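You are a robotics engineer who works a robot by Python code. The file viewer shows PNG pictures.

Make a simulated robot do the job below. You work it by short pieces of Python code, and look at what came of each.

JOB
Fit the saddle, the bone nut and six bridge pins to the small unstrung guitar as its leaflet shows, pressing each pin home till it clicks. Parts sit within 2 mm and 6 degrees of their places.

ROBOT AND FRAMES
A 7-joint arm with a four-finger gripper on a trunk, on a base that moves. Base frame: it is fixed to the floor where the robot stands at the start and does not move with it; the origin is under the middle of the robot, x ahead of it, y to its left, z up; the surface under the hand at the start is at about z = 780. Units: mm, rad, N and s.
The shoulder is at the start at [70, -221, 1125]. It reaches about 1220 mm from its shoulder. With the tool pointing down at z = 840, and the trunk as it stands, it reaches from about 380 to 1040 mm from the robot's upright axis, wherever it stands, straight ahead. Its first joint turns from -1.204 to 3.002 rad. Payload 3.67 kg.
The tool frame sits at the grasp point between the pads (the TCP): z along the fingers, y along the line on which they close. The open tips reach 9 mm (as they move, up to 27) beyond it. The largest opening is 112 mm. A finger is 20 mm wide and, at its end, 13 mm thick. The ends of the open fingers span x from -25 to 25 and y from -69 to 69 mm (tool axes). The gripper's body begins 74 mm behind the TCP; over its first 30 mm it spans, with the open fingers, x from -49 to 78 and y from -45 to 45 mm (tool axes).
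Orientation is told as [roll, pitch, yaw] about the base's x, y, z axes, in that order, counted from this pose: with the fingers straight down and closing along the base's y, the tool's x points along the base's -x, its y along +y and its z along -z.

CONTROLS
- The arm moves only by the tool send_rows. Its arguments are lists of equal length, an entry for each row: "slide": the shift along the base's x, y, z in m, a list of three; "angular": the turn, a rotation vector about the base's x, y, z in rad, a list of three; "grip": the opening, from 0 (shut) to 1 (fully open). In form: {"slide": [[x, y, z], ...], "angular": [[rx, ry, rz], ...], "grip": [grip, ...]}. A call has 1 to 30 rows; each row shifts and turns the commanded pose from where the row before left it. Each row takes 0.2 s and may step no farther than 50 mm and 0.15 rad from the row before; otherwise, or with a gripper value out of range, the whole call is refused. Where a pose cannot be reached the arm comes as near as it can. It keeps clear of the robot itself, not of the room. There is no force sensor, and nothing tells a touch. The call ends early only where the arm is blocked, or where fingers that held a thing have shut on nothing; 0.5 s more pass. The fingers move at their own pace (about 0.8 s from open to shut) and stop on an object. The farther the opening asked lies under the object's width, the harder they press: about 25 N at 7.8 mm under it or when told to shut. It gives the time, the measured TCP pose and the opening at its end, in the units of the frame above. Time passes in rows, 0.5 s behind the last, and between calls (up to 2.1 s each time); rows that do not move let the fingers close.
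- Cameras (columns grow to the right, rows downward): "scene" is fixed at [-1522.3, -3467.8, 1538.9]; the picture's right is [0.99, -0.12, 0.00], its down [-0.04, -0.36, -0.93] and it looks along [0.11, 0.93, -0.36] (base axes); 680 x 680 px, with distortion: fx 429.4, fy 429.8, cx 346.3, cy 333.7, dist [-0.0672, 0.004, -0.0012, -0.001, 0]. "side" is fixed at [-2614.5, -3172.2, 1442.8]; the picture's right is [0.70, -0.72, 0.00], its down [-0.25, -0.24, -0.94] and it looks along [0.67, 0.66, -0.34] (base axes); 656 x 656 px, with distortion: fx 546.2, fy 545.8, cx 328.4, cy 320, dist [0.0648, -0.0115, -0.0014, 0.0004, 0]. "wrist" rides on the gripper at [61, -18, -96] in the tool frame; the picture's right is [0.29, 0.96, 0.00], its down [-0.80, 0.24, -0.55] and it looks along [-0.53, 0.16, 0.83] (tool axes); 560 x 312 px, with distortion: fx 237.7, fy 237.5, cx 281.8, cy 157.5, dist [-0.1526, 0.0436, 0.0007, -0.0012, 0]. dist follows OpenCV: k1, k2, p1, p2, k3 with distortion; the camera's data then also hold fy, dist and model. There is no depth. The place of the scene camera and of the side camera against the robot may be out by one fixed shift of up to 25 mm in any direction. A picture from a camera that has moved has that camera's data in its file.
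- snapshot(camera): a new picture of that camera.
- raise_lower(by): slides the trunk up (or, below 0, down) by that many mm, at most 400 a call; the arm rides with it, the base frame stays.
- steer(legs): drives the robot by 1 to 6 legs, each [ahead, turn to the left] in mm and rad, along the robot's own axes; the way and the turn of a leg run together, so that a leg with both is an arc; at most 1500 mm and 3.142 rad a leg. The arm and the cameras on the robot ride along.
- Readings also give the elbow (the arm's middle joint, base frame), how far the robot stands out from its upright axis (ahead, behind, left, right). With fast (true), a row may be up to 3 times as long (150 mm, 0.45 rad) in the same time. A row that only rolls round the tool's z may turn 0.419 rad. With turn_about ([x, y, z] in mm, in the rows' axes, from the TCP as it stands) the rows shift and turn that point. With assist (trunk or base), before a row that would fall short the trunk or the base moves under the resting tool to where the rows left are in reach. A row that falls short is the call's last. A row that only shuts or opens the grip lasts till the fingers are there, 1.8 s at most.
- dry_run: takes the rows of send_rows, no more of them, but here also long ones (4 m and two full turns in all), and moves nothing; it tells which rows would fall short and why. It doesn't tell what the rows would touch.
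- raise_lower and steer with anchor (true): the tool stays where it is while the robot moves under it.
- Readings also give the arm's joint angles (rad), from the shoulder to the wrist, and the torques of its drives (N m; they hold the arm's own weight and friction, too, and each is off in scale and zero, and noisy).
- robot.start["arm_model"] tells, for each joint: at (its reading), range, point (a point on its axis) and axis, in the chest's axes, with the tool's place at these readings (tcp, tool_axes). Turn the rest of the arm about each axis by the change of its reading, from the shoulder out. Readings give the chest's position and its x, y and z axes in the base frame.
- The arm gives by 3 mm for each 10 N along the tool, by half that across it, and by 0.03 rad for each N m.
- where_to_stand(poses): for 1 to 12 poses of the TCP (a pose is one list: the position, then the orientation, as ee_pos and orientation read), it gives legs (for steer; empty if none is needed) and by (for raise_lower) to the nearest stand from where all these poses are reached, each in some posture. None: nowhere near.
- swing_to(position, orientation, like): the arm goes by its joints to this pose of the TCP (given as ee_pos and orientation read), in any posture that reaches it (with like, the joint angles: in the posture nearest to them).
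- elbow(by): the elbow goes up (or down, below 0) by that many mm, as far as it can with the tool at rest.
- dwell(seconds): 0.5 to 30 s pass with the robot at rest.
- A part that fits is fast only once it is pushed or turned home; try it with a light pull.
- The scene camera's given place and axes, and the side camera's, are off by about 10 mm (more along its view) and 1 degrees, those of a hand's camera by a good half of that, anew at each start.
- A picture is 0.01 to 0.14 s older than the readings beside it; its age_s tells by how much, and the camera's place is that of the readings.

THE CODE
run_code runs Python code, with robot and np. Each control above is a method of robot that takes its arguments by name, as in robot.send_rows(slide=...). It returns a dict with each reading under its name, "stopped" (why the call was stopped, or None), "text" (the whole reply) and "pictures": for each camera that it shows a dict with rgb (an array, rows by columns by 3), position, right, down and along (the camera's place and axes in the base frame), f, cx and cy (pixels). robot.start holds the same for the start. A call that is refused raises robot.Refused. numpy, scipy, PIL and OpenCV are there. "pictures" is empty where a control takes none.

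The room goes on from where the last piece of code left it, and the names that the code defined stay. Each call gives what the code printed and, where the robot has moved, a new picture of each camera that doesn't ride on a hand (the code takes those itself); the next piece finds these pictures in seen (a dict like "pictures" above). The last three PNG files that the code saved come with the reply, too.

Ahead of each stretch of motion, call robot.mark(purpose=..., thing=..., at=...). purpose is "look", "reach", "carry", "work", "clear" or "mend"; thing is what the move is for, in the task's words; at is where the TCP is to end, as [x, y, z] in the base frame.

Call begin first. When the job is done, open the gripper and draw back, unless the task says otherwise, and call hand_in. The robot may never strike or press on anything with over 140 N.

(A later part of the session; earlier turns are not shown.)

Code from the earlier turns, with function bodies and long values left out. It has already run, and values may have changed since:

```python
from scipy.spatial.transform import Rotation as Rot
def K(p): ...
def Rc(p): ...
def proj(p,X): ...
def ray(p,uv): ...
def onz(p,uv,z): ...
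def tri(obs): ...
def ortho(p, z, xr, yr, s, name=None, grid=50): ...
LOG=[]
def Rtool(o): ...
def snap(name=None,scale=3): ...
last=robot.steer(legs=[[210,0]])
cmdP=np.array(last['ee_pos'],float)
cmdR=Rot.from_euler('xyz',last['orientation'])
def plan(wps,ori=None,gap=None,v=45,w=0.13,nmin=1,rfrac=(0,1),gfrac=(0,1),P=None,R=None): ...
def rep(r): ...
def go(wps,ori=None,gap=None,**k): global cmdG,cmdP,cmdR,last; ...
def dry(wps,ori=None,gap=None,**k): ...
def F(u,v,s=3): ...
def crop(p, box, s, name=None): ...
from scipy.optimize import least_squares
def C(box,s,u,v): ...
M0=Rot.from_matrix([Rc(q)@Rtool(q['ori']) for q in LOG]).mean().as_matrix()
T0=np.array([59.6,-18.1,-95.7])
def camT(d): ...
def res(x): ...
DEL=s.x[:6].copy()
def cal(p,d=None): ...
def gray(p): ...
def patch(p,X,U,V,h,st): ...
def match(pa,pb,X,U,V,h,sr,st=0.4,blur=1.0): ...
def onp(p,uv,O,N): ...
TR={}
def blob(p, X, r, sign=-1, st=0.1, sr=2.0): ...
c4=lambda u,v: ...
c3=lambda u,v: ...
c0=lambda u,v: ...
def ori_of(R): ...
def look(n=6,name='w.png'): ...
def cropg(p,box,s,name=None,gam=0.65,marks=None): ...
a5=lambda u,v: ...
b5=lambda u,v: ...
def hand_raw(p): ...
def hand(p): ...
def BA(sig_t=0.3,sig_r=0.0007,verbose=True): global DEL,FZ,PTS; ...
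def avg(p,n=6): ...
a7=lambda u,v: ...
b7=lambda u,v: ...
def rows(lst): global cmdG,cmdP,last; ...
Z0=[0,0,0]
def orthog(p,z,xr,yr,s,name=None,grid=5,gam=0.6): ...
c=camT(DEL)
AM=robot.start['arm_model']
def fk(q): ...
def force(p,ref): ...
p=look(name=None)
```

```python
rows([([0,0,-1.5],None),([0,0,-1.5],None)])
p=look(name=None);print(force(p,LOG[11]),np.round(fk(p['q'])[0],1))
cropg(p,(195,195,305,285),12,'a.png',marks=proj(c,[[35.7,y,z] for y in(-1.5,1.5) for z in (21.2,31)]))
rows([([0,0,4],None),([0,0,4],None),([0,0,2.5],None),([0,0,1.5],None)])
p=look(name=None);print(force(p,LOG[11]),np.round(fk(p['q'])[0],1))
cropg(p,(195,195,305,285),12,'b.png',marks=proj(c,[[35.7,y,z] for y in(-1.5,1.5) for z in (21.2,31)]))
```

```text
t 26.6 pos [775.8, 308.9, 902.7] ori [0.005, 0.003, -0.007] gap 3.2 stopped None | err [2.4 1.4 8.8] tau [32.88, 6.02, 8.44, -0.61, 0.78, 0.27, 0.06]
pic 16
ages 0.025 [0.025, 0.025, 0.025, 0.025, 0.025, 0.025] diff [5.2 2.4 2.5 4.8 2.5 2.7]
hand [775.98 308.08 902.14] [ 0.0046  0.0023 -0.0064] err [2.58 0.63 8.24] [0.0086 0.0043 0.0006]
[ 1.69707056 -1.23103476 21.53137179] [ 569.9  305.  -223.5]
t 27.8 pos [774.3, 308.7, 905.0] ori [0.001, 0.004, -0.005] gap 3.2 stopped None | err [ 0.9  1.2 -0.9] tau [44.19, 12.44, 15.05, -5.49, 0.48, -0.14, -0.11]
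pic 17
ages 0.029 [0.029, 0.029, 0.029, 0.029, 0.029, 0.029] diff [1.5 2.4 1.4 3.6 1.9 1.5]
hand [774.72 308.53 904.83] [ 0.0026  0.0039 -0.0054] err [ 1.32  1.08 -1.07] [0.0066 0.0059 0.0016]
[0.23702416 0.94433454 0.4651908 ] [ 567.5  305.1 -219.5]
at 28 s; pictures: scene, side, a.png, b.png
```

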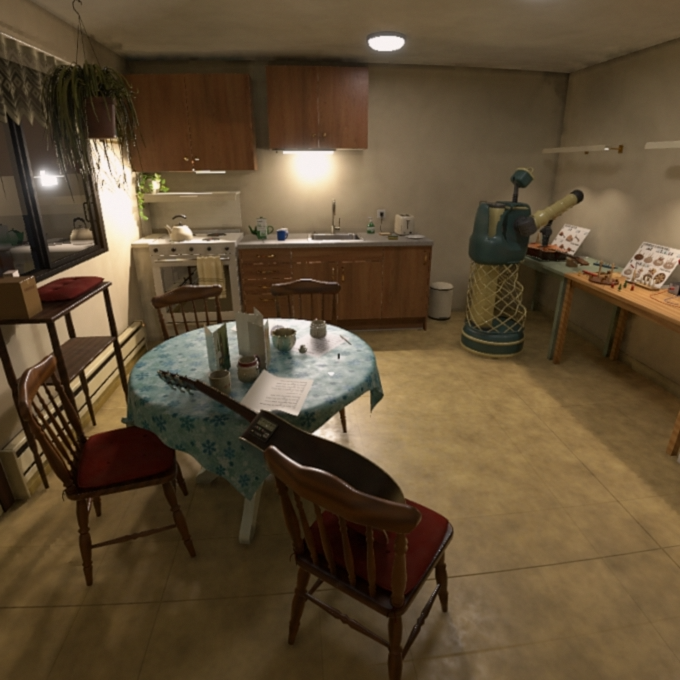

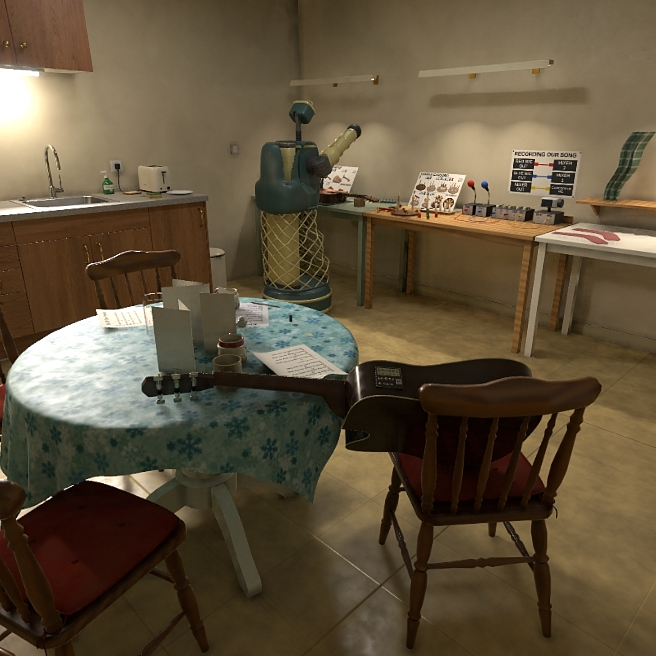

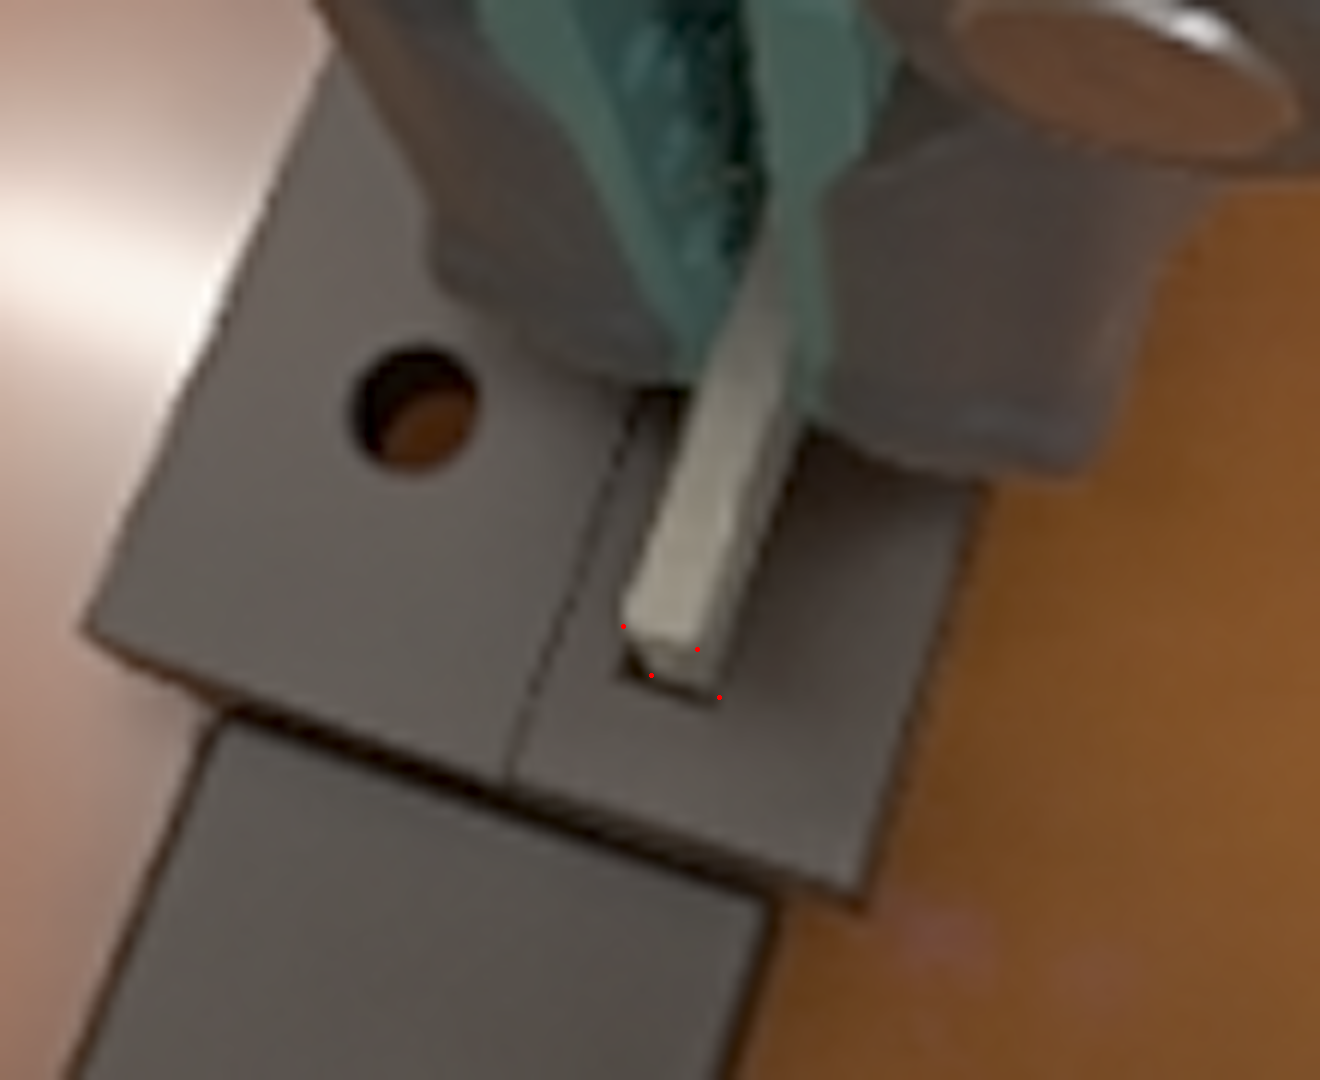

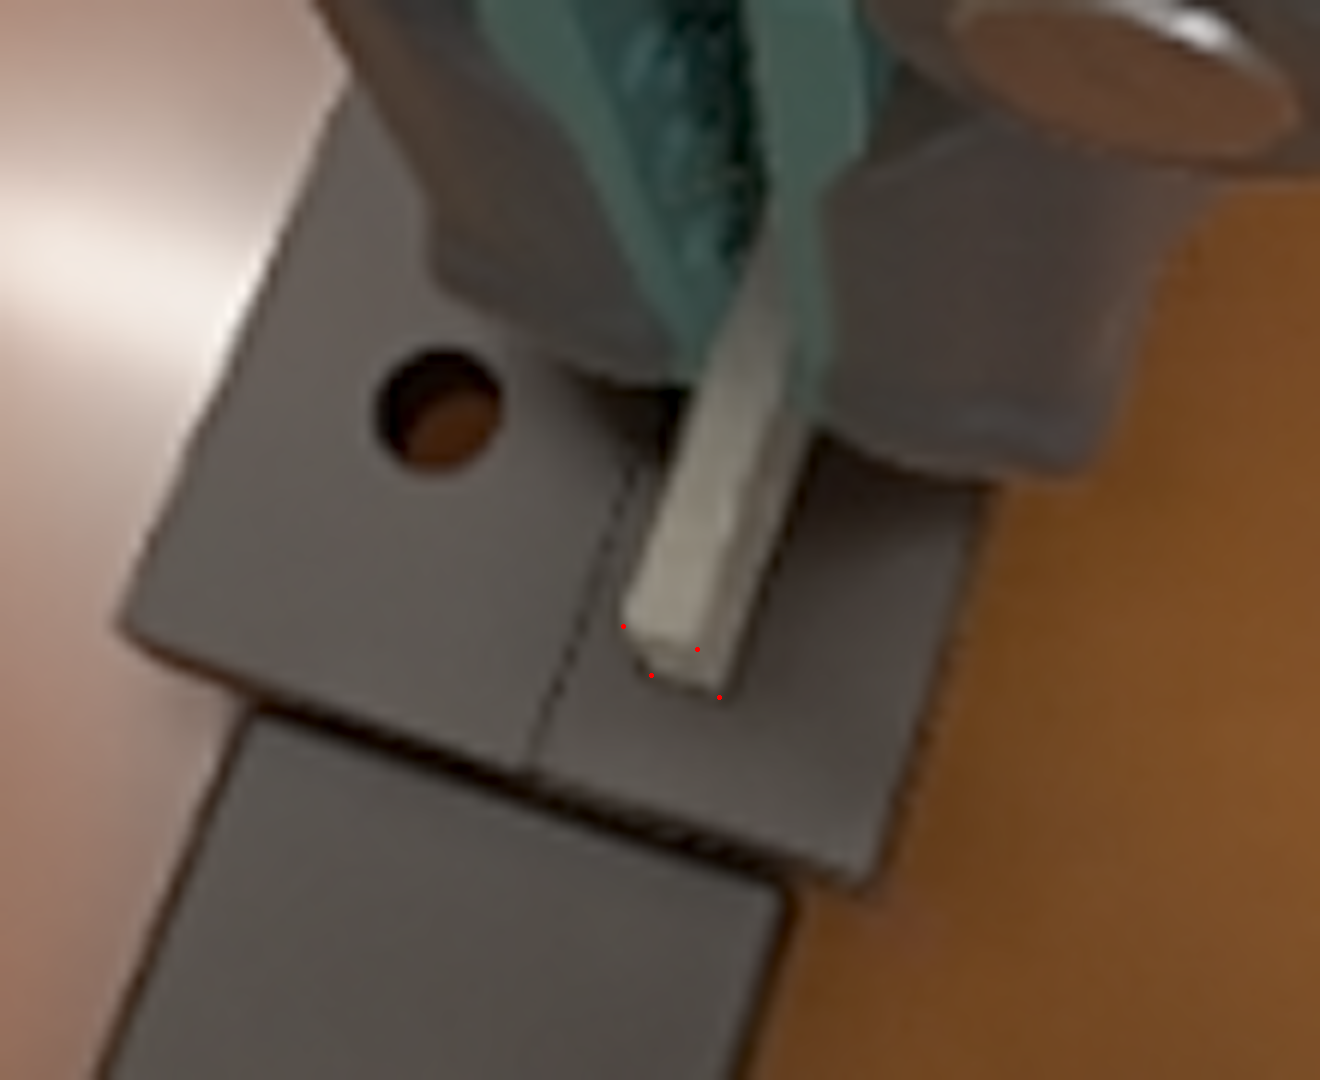

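```python
rows([([0.3,0.1,-2.5],None),([0,0,-3],None),([0,0,-4],None),([0,0,-4],None)])
p=look(name=None);print(force(p,LOG[11]),np.round(fk(p['q'])[0],1))
cropg(p,(195,195,305,285),12,'a.png',marks=proj(c,[[35.7,y,z] for y in(-1.5,1.5) for z in (21.2,31)]))
if hand(p)[0][2]<902.9:
    robot.mark(purpose="clear",thing="saddle",at=[776,308,935])
    rows([([0,0,5],None),([0,0,4.5],None),(Z0,18),(Z0,18),([0,0,5],None),([0,0,12],None),([0,0,14],None)])
    p=look(name=None)
    cropg(p,(195,130,345,300),7,'b.png')
```

```text
t 28.8 pos [777.0, 308.2, 901.8] ori [0.005, 0.001, -0.005] gap 3.2 stopped None | err [3.3 0.6 9.4] tau [31.9, 6.61, 7.16, -2.04, 0.52, 0.61, -0.07]
pic 18
ages 0.032 [0.032, 0.032, 0.032, 0.032, 0.032, 0.032] diff [2.6 5.  2.2 1.5 3.2 3.4]
readings differ [-2.1615551  -1.96352467 -0.29329784]
hand [774.84 306.24 901.51] [ 0.0063  0.0018 -0.0062] err [ 1.14 -1.31  9.11] [0.0103 0.0038 0.0008]
[-1.05046444 -2.59519795 24.05647394] [ 567.8  305.8 -224.8]
t 30.8 pos [774.8, 307.9, 934.0] ori [0.001, 0.001, -0.008] gap 17.9 stopped None | err [1.1 0.3 1.1] tau [42.54, 11.96, 15.42, -6.9, 0.55, -0.17, -0.17]
pic 19
ages 0.038 [0.038, 0.038, 0.038, 0.038, 0.038, 0.038] diff [4.5 1.8 1.6 2.8 1.7 3.6]
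hand [774.58 307.27 934.  ] [-0.0006  0.0018 -0.0069] err [ 0.88 -0.28  1.1 ] [0.0034 0.0038 0.0001]
at 31 s; pictures: scene, side, a.png, b.png
```

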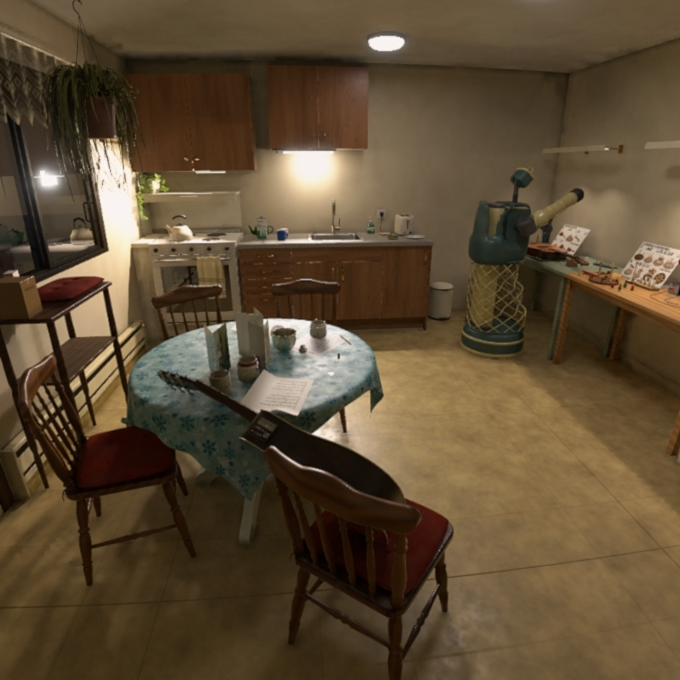

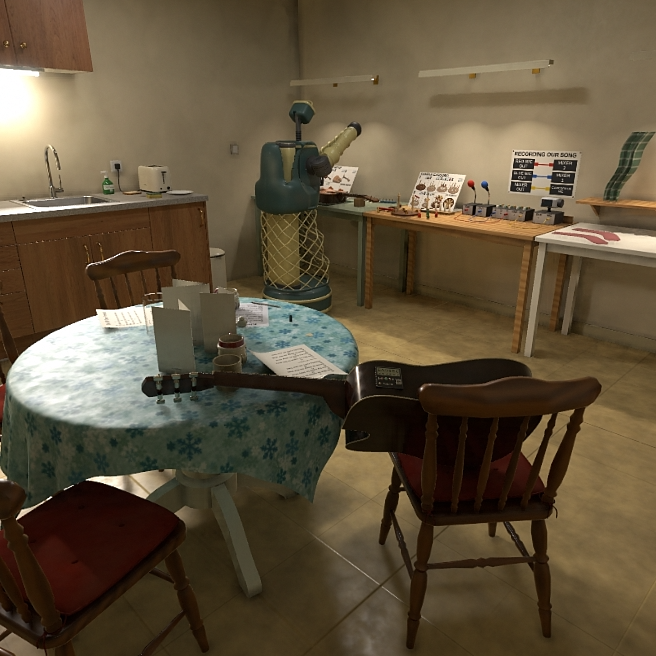

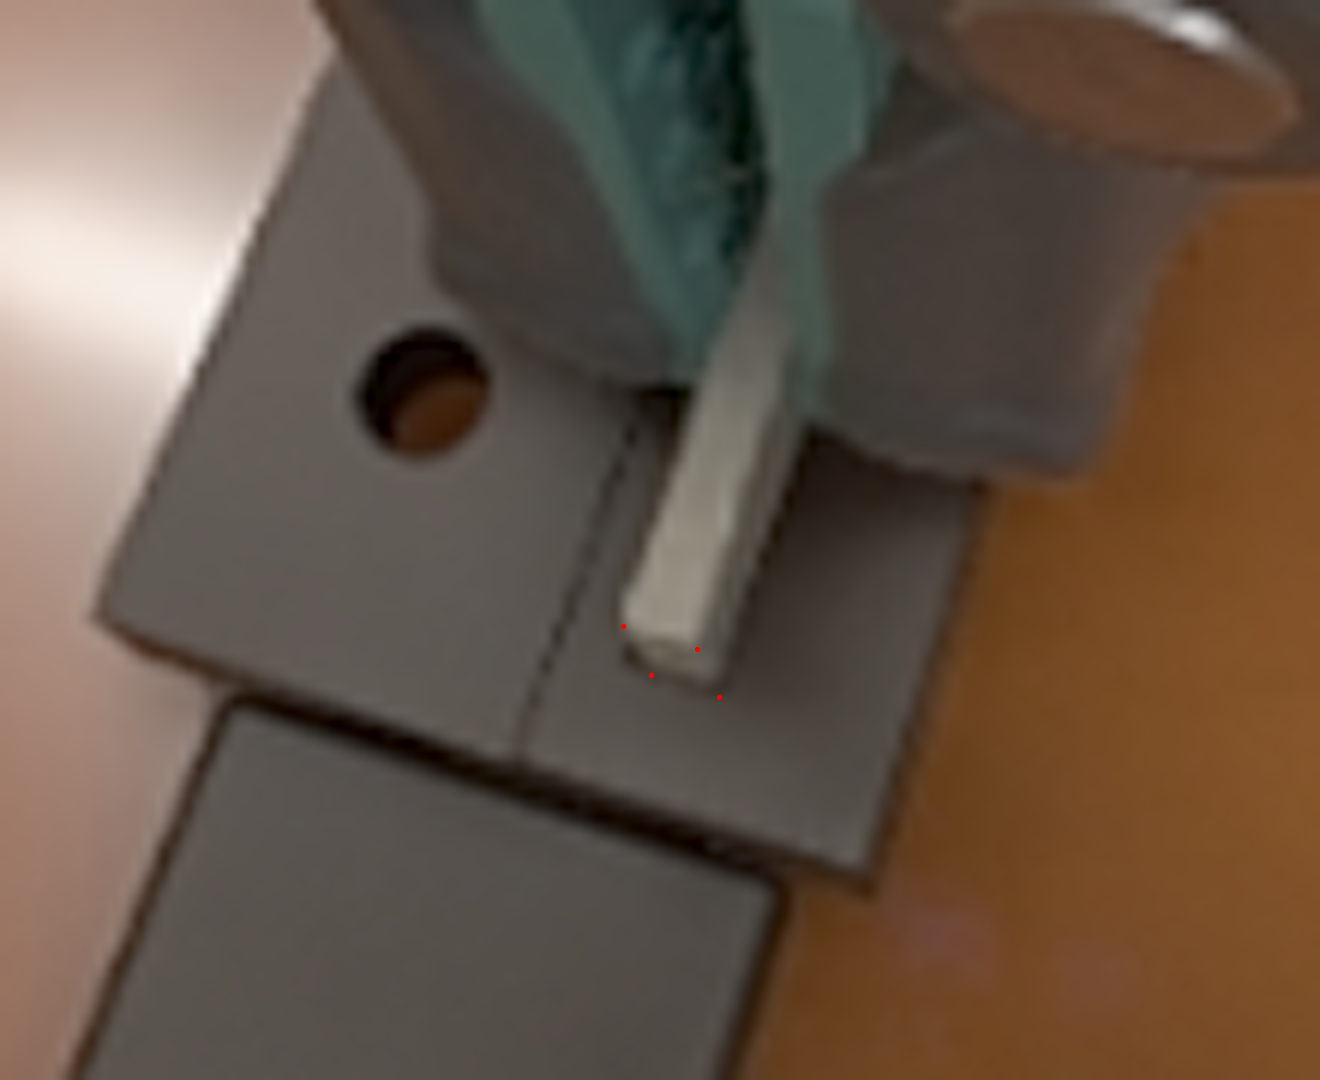

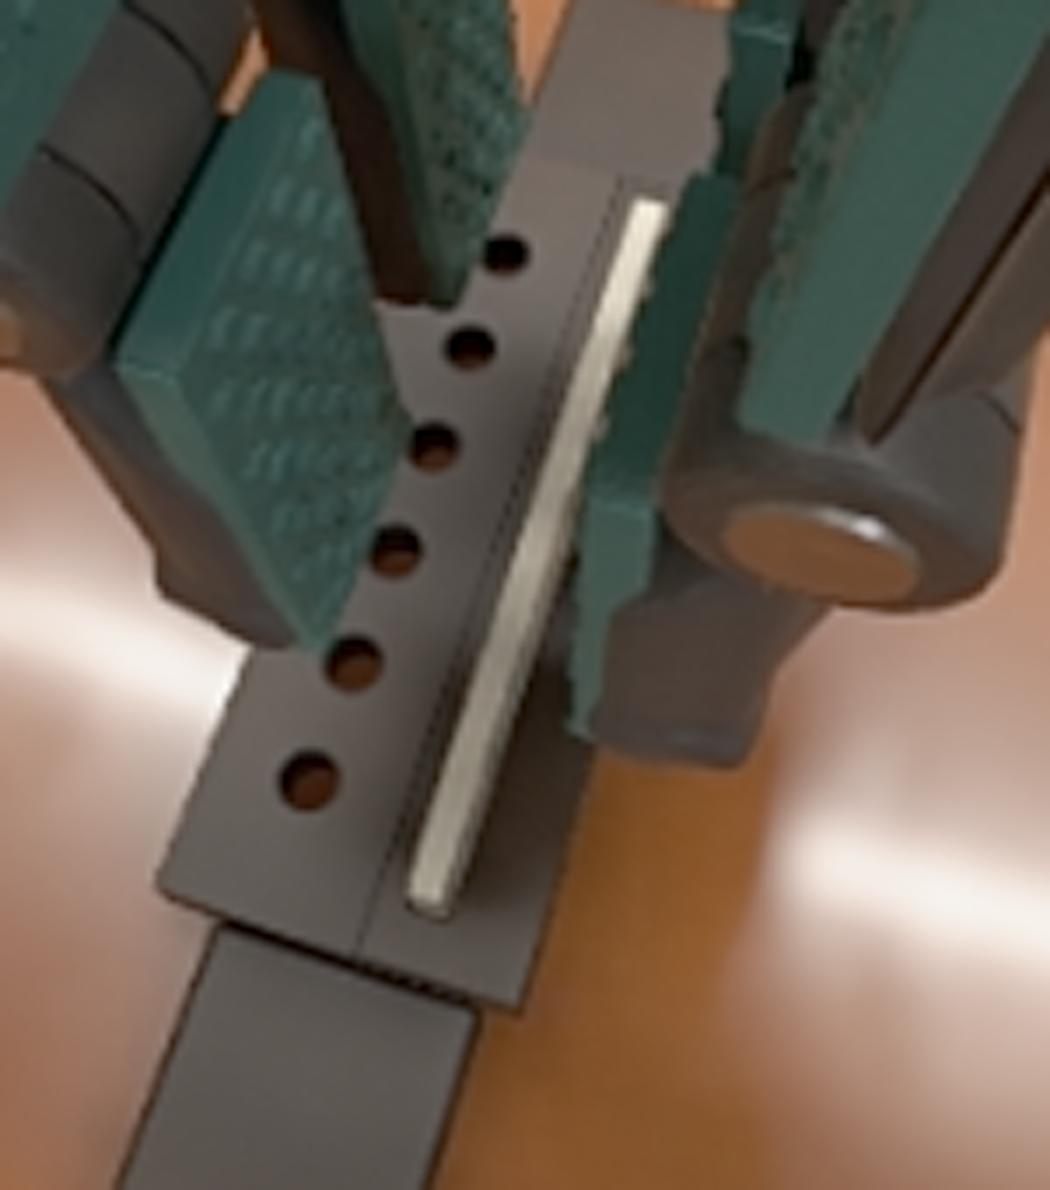

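```python
for k in range(6): TR['h%d'%k][19]=blob(p,PTS['h%d'%k],2.85)
for i in (11,13): TR['h0'][i]=blob(LOG[i],PTS['h0'],2.85)
robot.mark(purpose="reach",thing="bone nut",at=[1130,-217,816])
OFF=np.array([2.0,0.2,-0.8]);OFO=np.array([0.002,0.003,0.0])
T=np.array([1130,-217.2,830])
W=[[850,210,965],[1040,-90,935],T-OFF+[-8,12,35],T-OFF]
dry(W,np.array([0,0,-1.225])-OFO)
go(W,np.array([0,0,-1.225])-OFO,gap=18)
p=look(name=None)
cropg(p,(200,110,370,312),6,'a.png',marks=proj(cal(p),[PTS[n] for n in('nA','nB','tB')]))
cropg(p,(235,150,305,255),13,'b.png',gam=0.9)
```

```text
18 every row is in reach
t 34.9 pos [1128.2, -219.4, 829.1] ori [0.001, -0.002, -1.222] gap 17.9 stopped None | err [ 0.2 -2.  -1.7] tau [56.31, -1.55, 14.12, -7.63, 0.58, -0.12, -0.17]
pic 20
ages 0.034 [0.034, 0.034, 0.034, 0.034, 0.034, 0.034] diff [3.  2.9 1.2 1.6 1.7 2.6]
readings differ [ 2.31090959  1.14128259 -1.91284423]
hand [1130.51 -218.26  827.19] [ 0.0028 -0.0023 -1.2198] err [ 2.51 -0.86 -3.61] [0.0048 0.0007 0.0052]
at 35 s; pictures: scene, side, a.png, b.png
```

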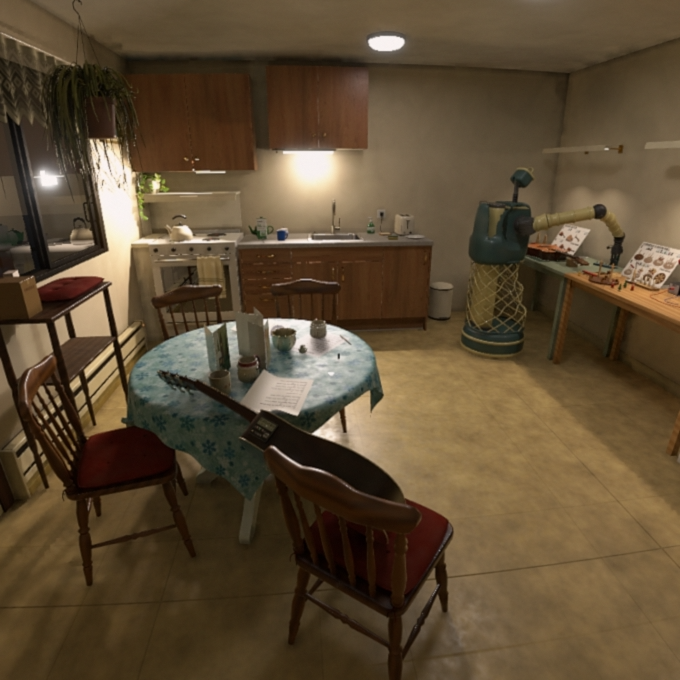

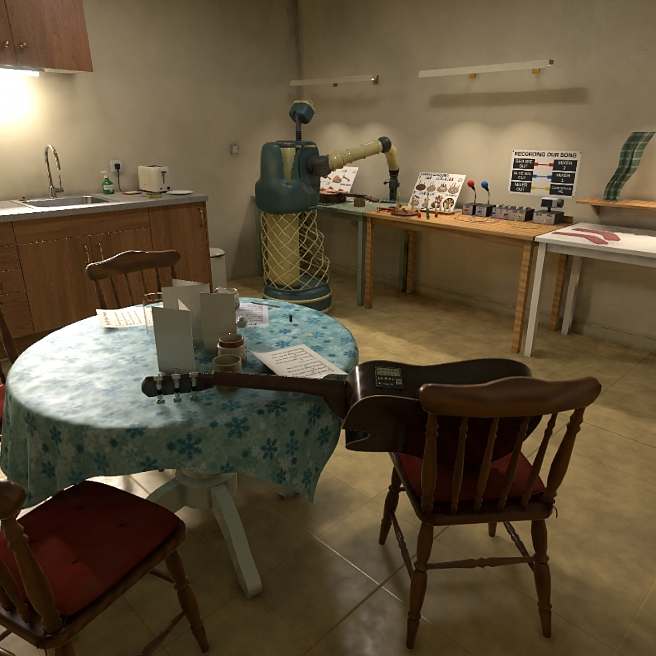

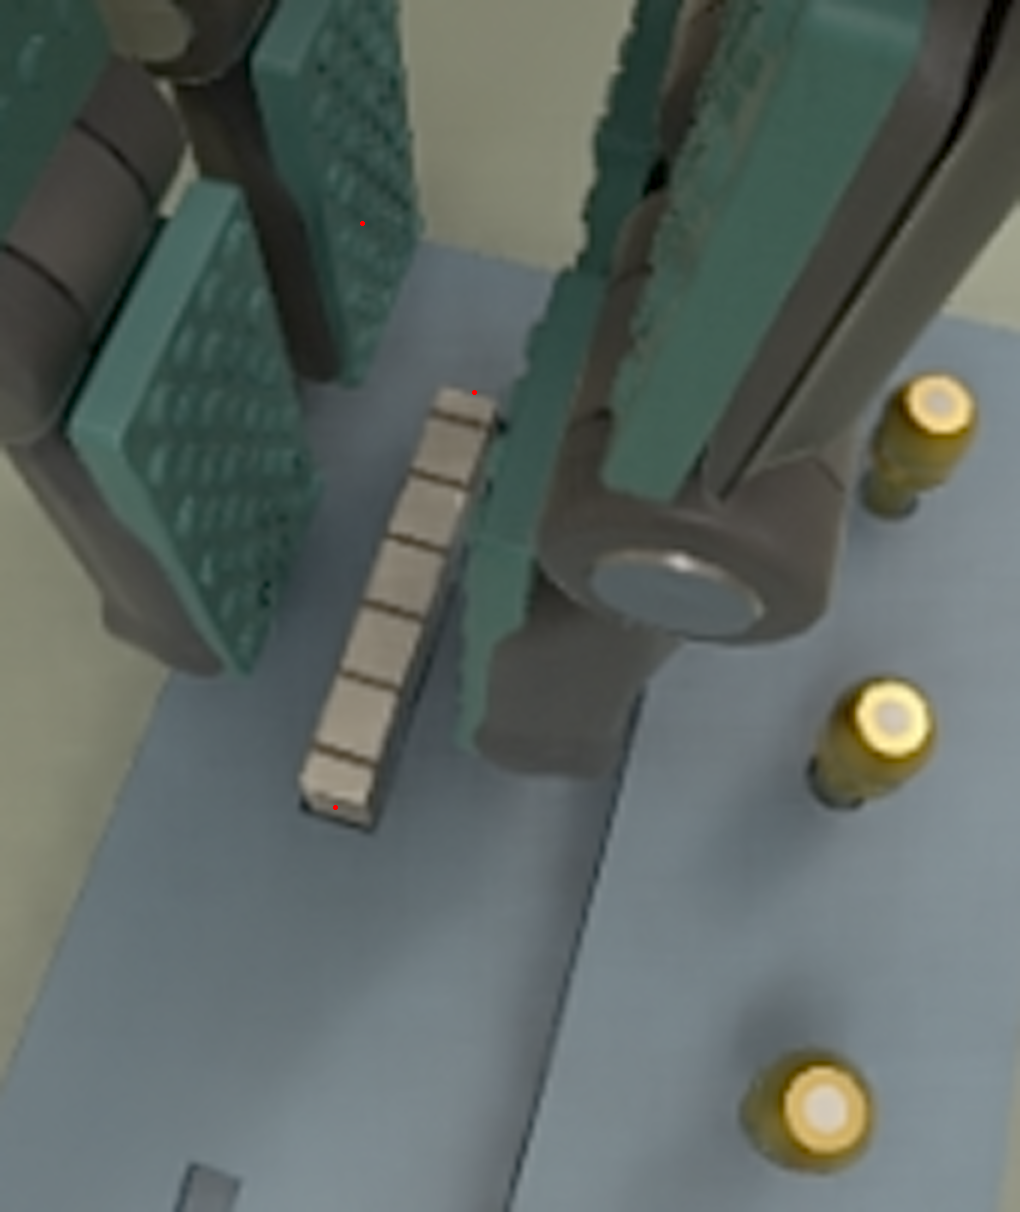

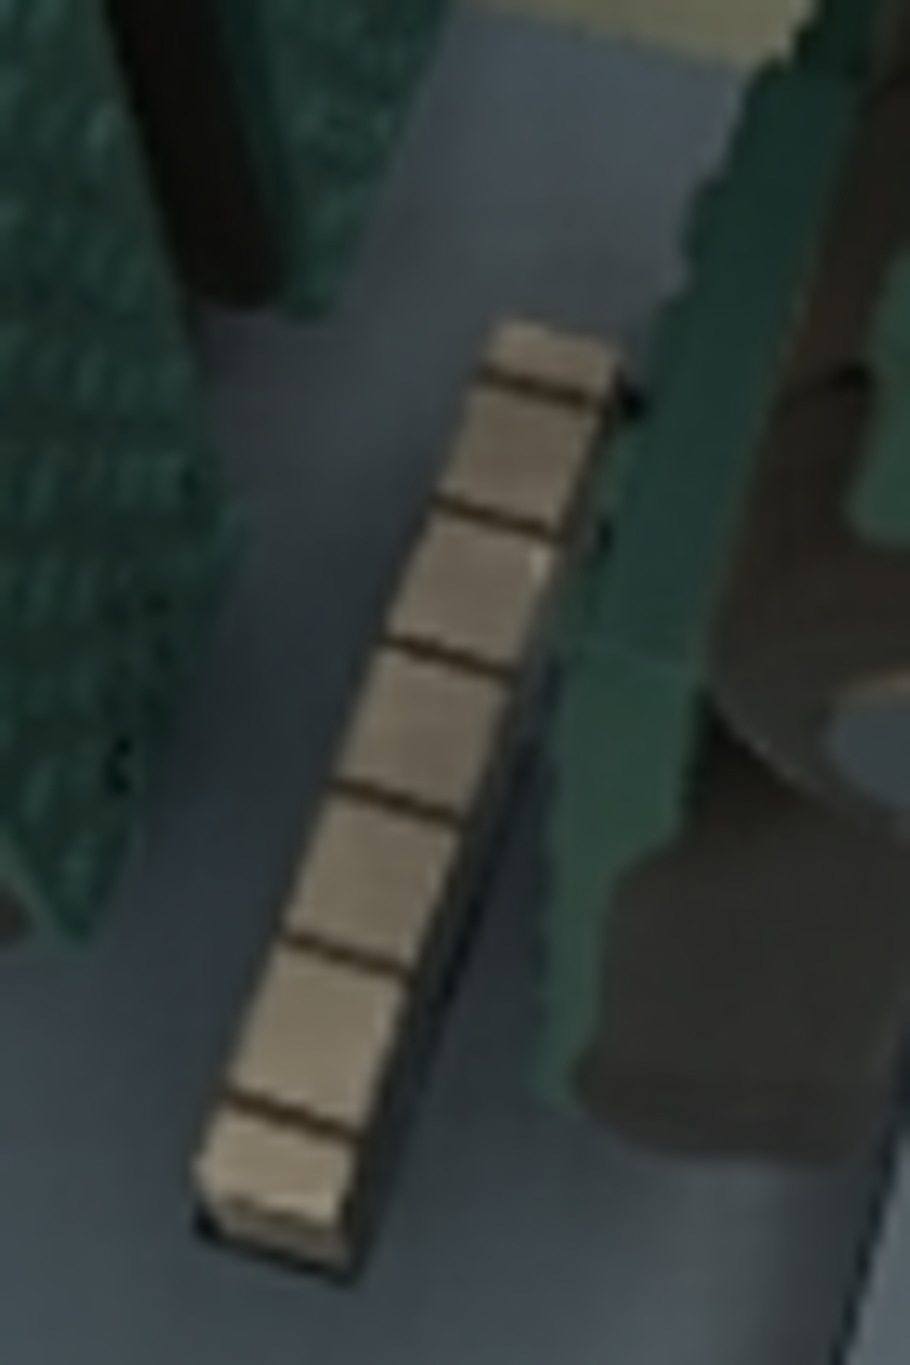

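```python
def hand_raw(p):
    R=Rot.from_matrix(Rc(p).T@M0).as_matrix(); t=p['position']-R@T0
    p['h0']=((t+p['ee'])/2,Rot.from_matrix([R,Rtool(p['ori'])]).mean().as_matrix())
    return p['h0']
a20=lambda u,v:C((200,110),6,u,v);b20=lambda u,v:C((235,150),13,u,v)
TR['nA'][20]=b20(262,1209);TR['nB'][20]=b20(563,328)
def dot(p,X):
    q=dict(p);q['gray']=p['rgbf'][...,2].copy();return blob(q,X,1.6,1,sr=2.5)
d01=np.array([9.44,-26.36,0])
for k in range(6):
    X=PTS['q0']+k*d01
    TR['q%d'%k]={i:dot(LOG[i],X) for i in {0:(4,5,7,8,9),1:(4,5,7,8,9),2:(4,8,9),3:(4,20),4:(4,20),5:(4,20)}[k]}
a8=lambda u,v:C((200,110),6,u,v)
TR['tA'][8]=a8(12,961);TR['tD'][8]=a8(543,1139);TR['tA'][9]=a8(119,1014);TR['tD'][9]=a8(537,1152)
BA(sig_t=0.45,verbose='nqht')
t,R=hand(p);print(t,ori_of(R))
for n in('nA','nB'):print(n,R.T@(PTS[n]-t))
cropg(LOG[8],(335,125,385,215),14,'a.png');cropg(p,(328,165,368,250),14,'b.png')
```

```text
DEL [-5.8557 -1.3519  3.742  -0.0009 -0.0036 -0.0063 24.8071  4.8928  8.7682 25.6361 25.8328] 
sd [0.1479 0.129  0.5081 0.001  0.0008 0.0007 0.0889 0.0867 0.4929 0.5765 0.5849] rms 0.694630891471838
pose dev [0.4 1.1 1.1 0.8 1.1 1.1 1.8 0.4 2.4 0.5 1.6 0.4 1.6 1.4]
h0 [747.28 323.11 873.54] [0.26 0.42 1.05] {1: [0.02, 0.0], 10: [0.1, 0.16], 19: [-0.02, -0.07], 11: [-0.05, -0.04], 13: [-0.01, -0.02]}
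h1 [758.78 322.86 873.73] [0.28 0.42 0.99] {0: [-0.07, -0.11], 1: [0.07, 0.02], 10: [0.01, -0.01], 19: [-0.01, 0.04]}
h2 [770.35 322.75 873.76] [0.31 0.41 0.98] {0: [-0.0, 0.03], 1: [0.0, 0.04], 10: [-0.02, -0.03], 19: [0.02, -0.01]}
h3 [781.91 322.67 873.84] [0.34 0.41 0.99] {1: [0.01, 0.01], 10: [-0.01, -0.0], 19: [0.0, -0.0]}
h4 [793.36 322.58 873.8 ] [0.37 0.41 0.97] {1: [0.04, 0.05], 10: [-0.06, -0.05], 19: [0.03, 0.02]}
h5 [804.8  322.26 874.15] [0.39 0.4  0.96] {1: [-0.02, -0.02], 10: [-0.05, -0.08], 19: [0.05, 0.09]}
tA [1097.97  -69.89  785.57] [0.25 0.24 0.69] {4: [0.05, -0.27], 3: [0.03, -0.01], 0: [0.34, 0.25], 5: [-0.05, 0.07], 7: [-0.11, -0.02], 10: [0.02, 0.05], 8: [0.16, 0.07], 9: [-0.05, 0.05]}
nA [1120.12 -189.84  791.94] [0.33 0.43 0.81] {4: [-0.15, 0.24], 3: [-0.03, -0.12], 5: [0.1, -0.11], 7: [0.13, 0.03], 20: [-0.06, -0.08]}
tB [1160.38 -242.97  785.04] [0.62 0.85 1.02] {4: [-0.02, -0.04], 5: [0.06, 0.02], 7: [-0.03, 0.0]}
tD [1056.79  -84.7   793.18] [0.22 0.23 0.93] {4: [0.19, 0.34], 0: [0.09, -0.33], 5: [0.02, -0.17], 7: [-0.03, -0.06], 8: [-0.2, 0.05], 9: [0.09, 0.12]}
nB [1134.74 -230.04  792.03] [0.41 0.61 0.89] {4: [-0.05, 0.25], 5: [-0.02, -0.03], 7: [-0.2, -0.11], 20: [0.14, -0.02]}
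q0 [1047.68 -111.38  813.16] [0.22 0.26 0.81] {4: [0.01, -0.02], 5: [-0.04, 0.7], 7: [-0.04, -0.07], 8: [0.04, -0.09], 9: [0.05, -0.17]}
q1 [1056.49 -137.5   811.94] [0.22 0.32 0.8 ] {4: [-0.02, -1.05], 5: [-0.02, 0.03], 7: [0.28, 0.21], 8: [0.01, 0.08], 9: [-0.13, -0.14]}
q2 [1066.36 -164.12  812.46] [0.24 0.42 0.82] {4: [0.06, -0.22], 8: [-0.02, -0.1], 9: [0.06, 0.4]}
q3 [1075.78 -190.27  813.58] [0.26 0.44 0.88] {4: [-0.28, 0.01], 20: [0.11, -0.05]}
q4 [1084.44 -214.95  816.02] [0.27 0.55 0.92] {4: [0.13, -0.03], 20: [-0.06, 0.04]}
q5 [1094.15 -241.54  814.93] [0.31 0.76 1.04] {4: [0.22, -0.11], 20: [-0.08, 0.1]}
[1129.4486992  -218.20662836  828.50196406] [ 0.0018407  -0.00211872 -1.22087632]
nA [29.91971459  0.89033025 36.50227505]
nB [-12.85216802   0.84261675  36.50207505]
at 35 s; pictures: a.png, b.png
```

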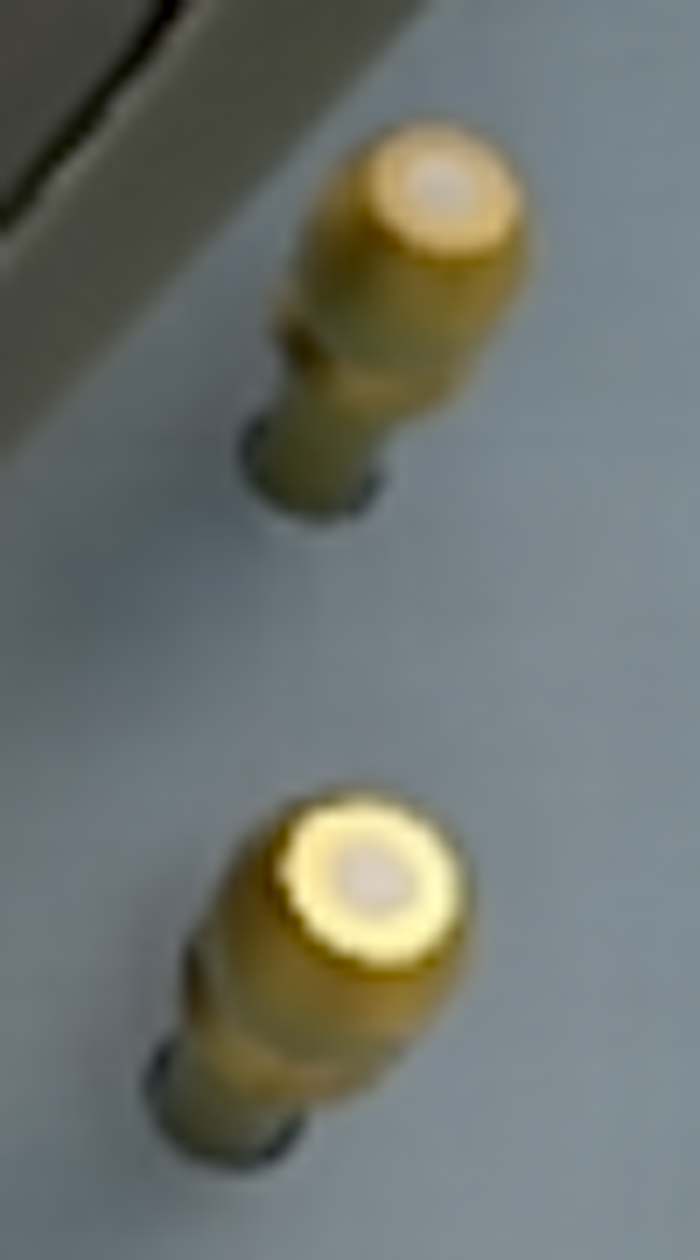

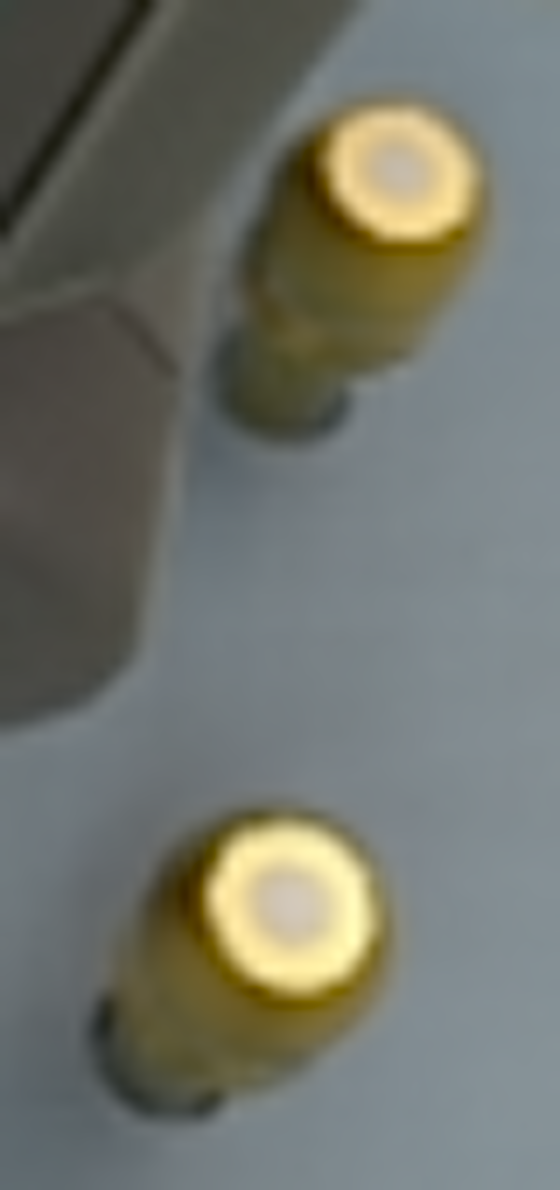

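```python
def fixpose(p,pairs,sig_t=0.5,sig_r=0.0008,sp=0.2):
    t0,R0=hand_raw(p);c=camT(DEL);X=np.array([a for a,b in pairs]);U=np.array([b for a,b in pairs])
    def hp(e): return t0+e[:3]*sig_t,Rot.from_rotvec(e[3:]*sig_r).as_matrix()@R0
    def res(e):
        t,R=hp(e);return np.r_[e,((proj(c,(X-t)@R)-U)/sp).ravel()]
    s=least_squares(res,np.zeros(6));p['hfix']=hp(s.x)
    print('fixed hand',np.round(p['hfix'][0],2),'err',np.round(p['hfix'][0]-p['cmd'],2),'res px',np.round(s.fun[6:]*sp,2))
    return p['hfix']
go([1128.5,-217.8,815.2],cmdR.as_euler('xyz')+[0,0.001,0.001],v=6)
p=look(name=None)
cropg(p,(230,140,305,255),12,'b.png',gam=0.8,marks=proj(cal(p),[PTS[n] for n in('nA','nB')]))
```

```text
t 36.0 pos [1129.9, -218.4, 814.9] ori [-0.001, -0.002, -1.222] gap 17.9 stopped None | err [ 1.4 -0.6 -0.3] tau [57.26, -1.3, 13.25, -6.76, 0.41, -0.06, -0.07]
pic 21
ages 0.021 [0.021, 0.021, 0.021, 0.021, 0.021, 0.021] diff [1.3 1.5 1.3 1.2 1.6 1.2]
hand [1130.14 -217.37  814.74] [ 0.0006 -0.0013 -1.2212] err [ 1.64  0.43 -0.46] [0.0026 0.0007 0.0028]
at 36 s; pictures: scene, side, b.png
```

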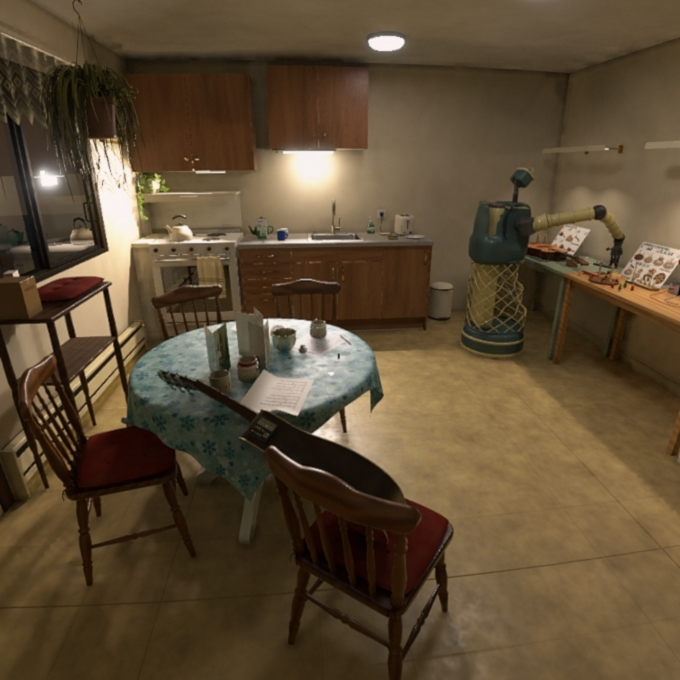

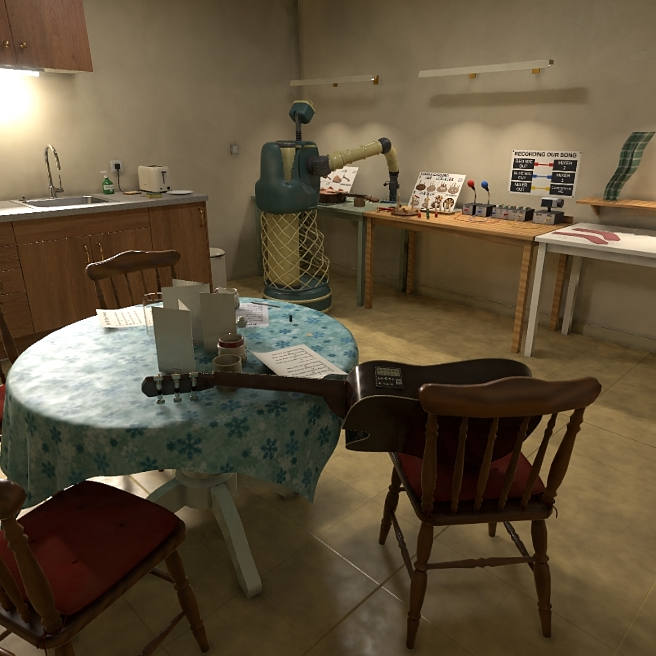

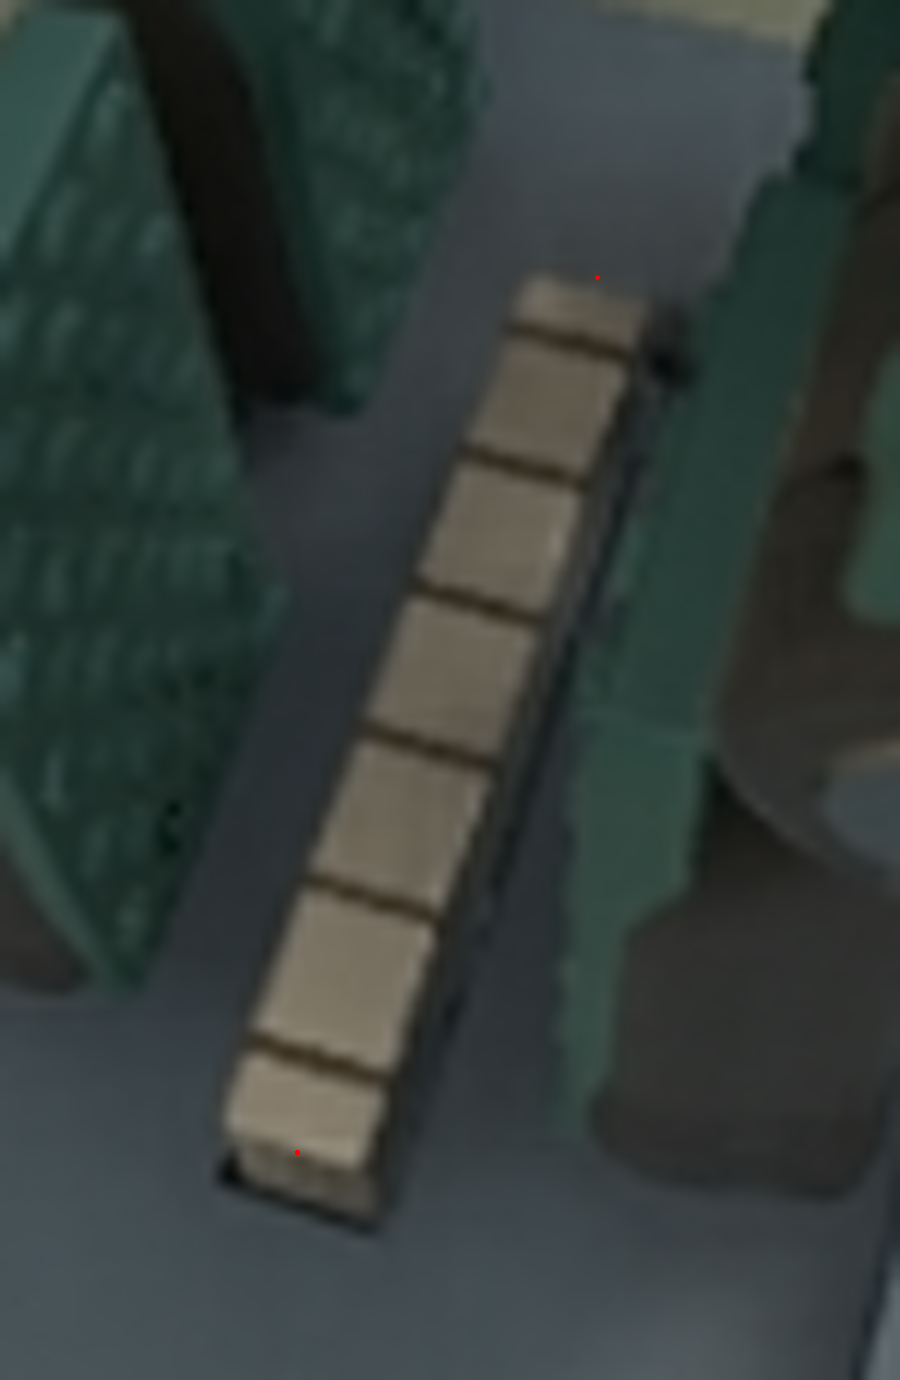

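```python
b21=lambda u,v:C((230,140),12,u,v)
t,R=fixpose(p,[(PTS['nA'],b21(289,1150)),(PTS['nB'],b21(591,284))])
for n in('nA','nB'):print(n,R.T@(PTS[n]-t))
rows([([0.3,0.1,-0.8],None),(Z0,0),(Z0,0)])
p=look(name=None)
cropg(p,(230,185,295,255),16,'a.png',gam=0.8)
if 4<last['finger_gap']<7.5:
    robot.mark(purpose="carry",thing="bone nut",at=[772,-215,900])
    go([cmdP+[0,0,14],cmdP+[-3,0,45],[1060,-222,925],[900,-228,955],[811,-230,945]],[-0.003,-0.002,-0.007],rfrac=(0.12,1),v=36)
    p=look()
    orthog(p,872,(720,830),(-270,-170),10,'b.png',grid=10)
```

```text
fixed hand [1129.75 -217.47  815.34] err [1.25 0.33 0.14] res px [-0.08 -0.18  0.06  0.22]
nA [29.28707177  0.39943119 23.35998329]
nB [-13.48480617   0.35945855  23.32715178]
t 36.9 pos [1131.4, -218.2, 813.4] ori [-0.001, -0.001, -1.224] gap 6.2 stopped None | err [ 2.6 -0.5 -1. ] tau [56.37, -1.72, 13.92, -6.2, 0.55, -0.09, -0.14]
pic 22
ages 0.024 [0.024, 0.024, 0.024, 0.024, 0.024, 0.024] diff [2.  6.  2.6 1.1 2.6 4.2]
hand [1131.75 -217.6   814.14] [-0.0002 -0.0011 -1.2226] err [ 2.95  0.1  -0.26] [0.0018 0.0009 0.0014]
t 40.0 pos [812.5, -229.3, 944.0] ori [-0.002, -0.003, -0.008] gap 6.2 stopped None | err [ 1.5  0.7 -1. ] tau [35.77, -12.28, 16.41, -2.93, 0.6, -0.11, -0.07]
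pic 23
ages 0.034 [0.034, 0.034, 0.034, 0.034, 0.034, 0.034] diff [1.1 1.4 1.2 2.1 2.1 2.1]
hand [ 812.33 -229.25  943.67] [-0.0012 -0.0035 -0.0086] err [ 1.33  0.75 -1.33] [ 0.0018 -0.0015 -0.0016]
at 40 s; pictures: scene, side, a.png, w.png, b.png
```

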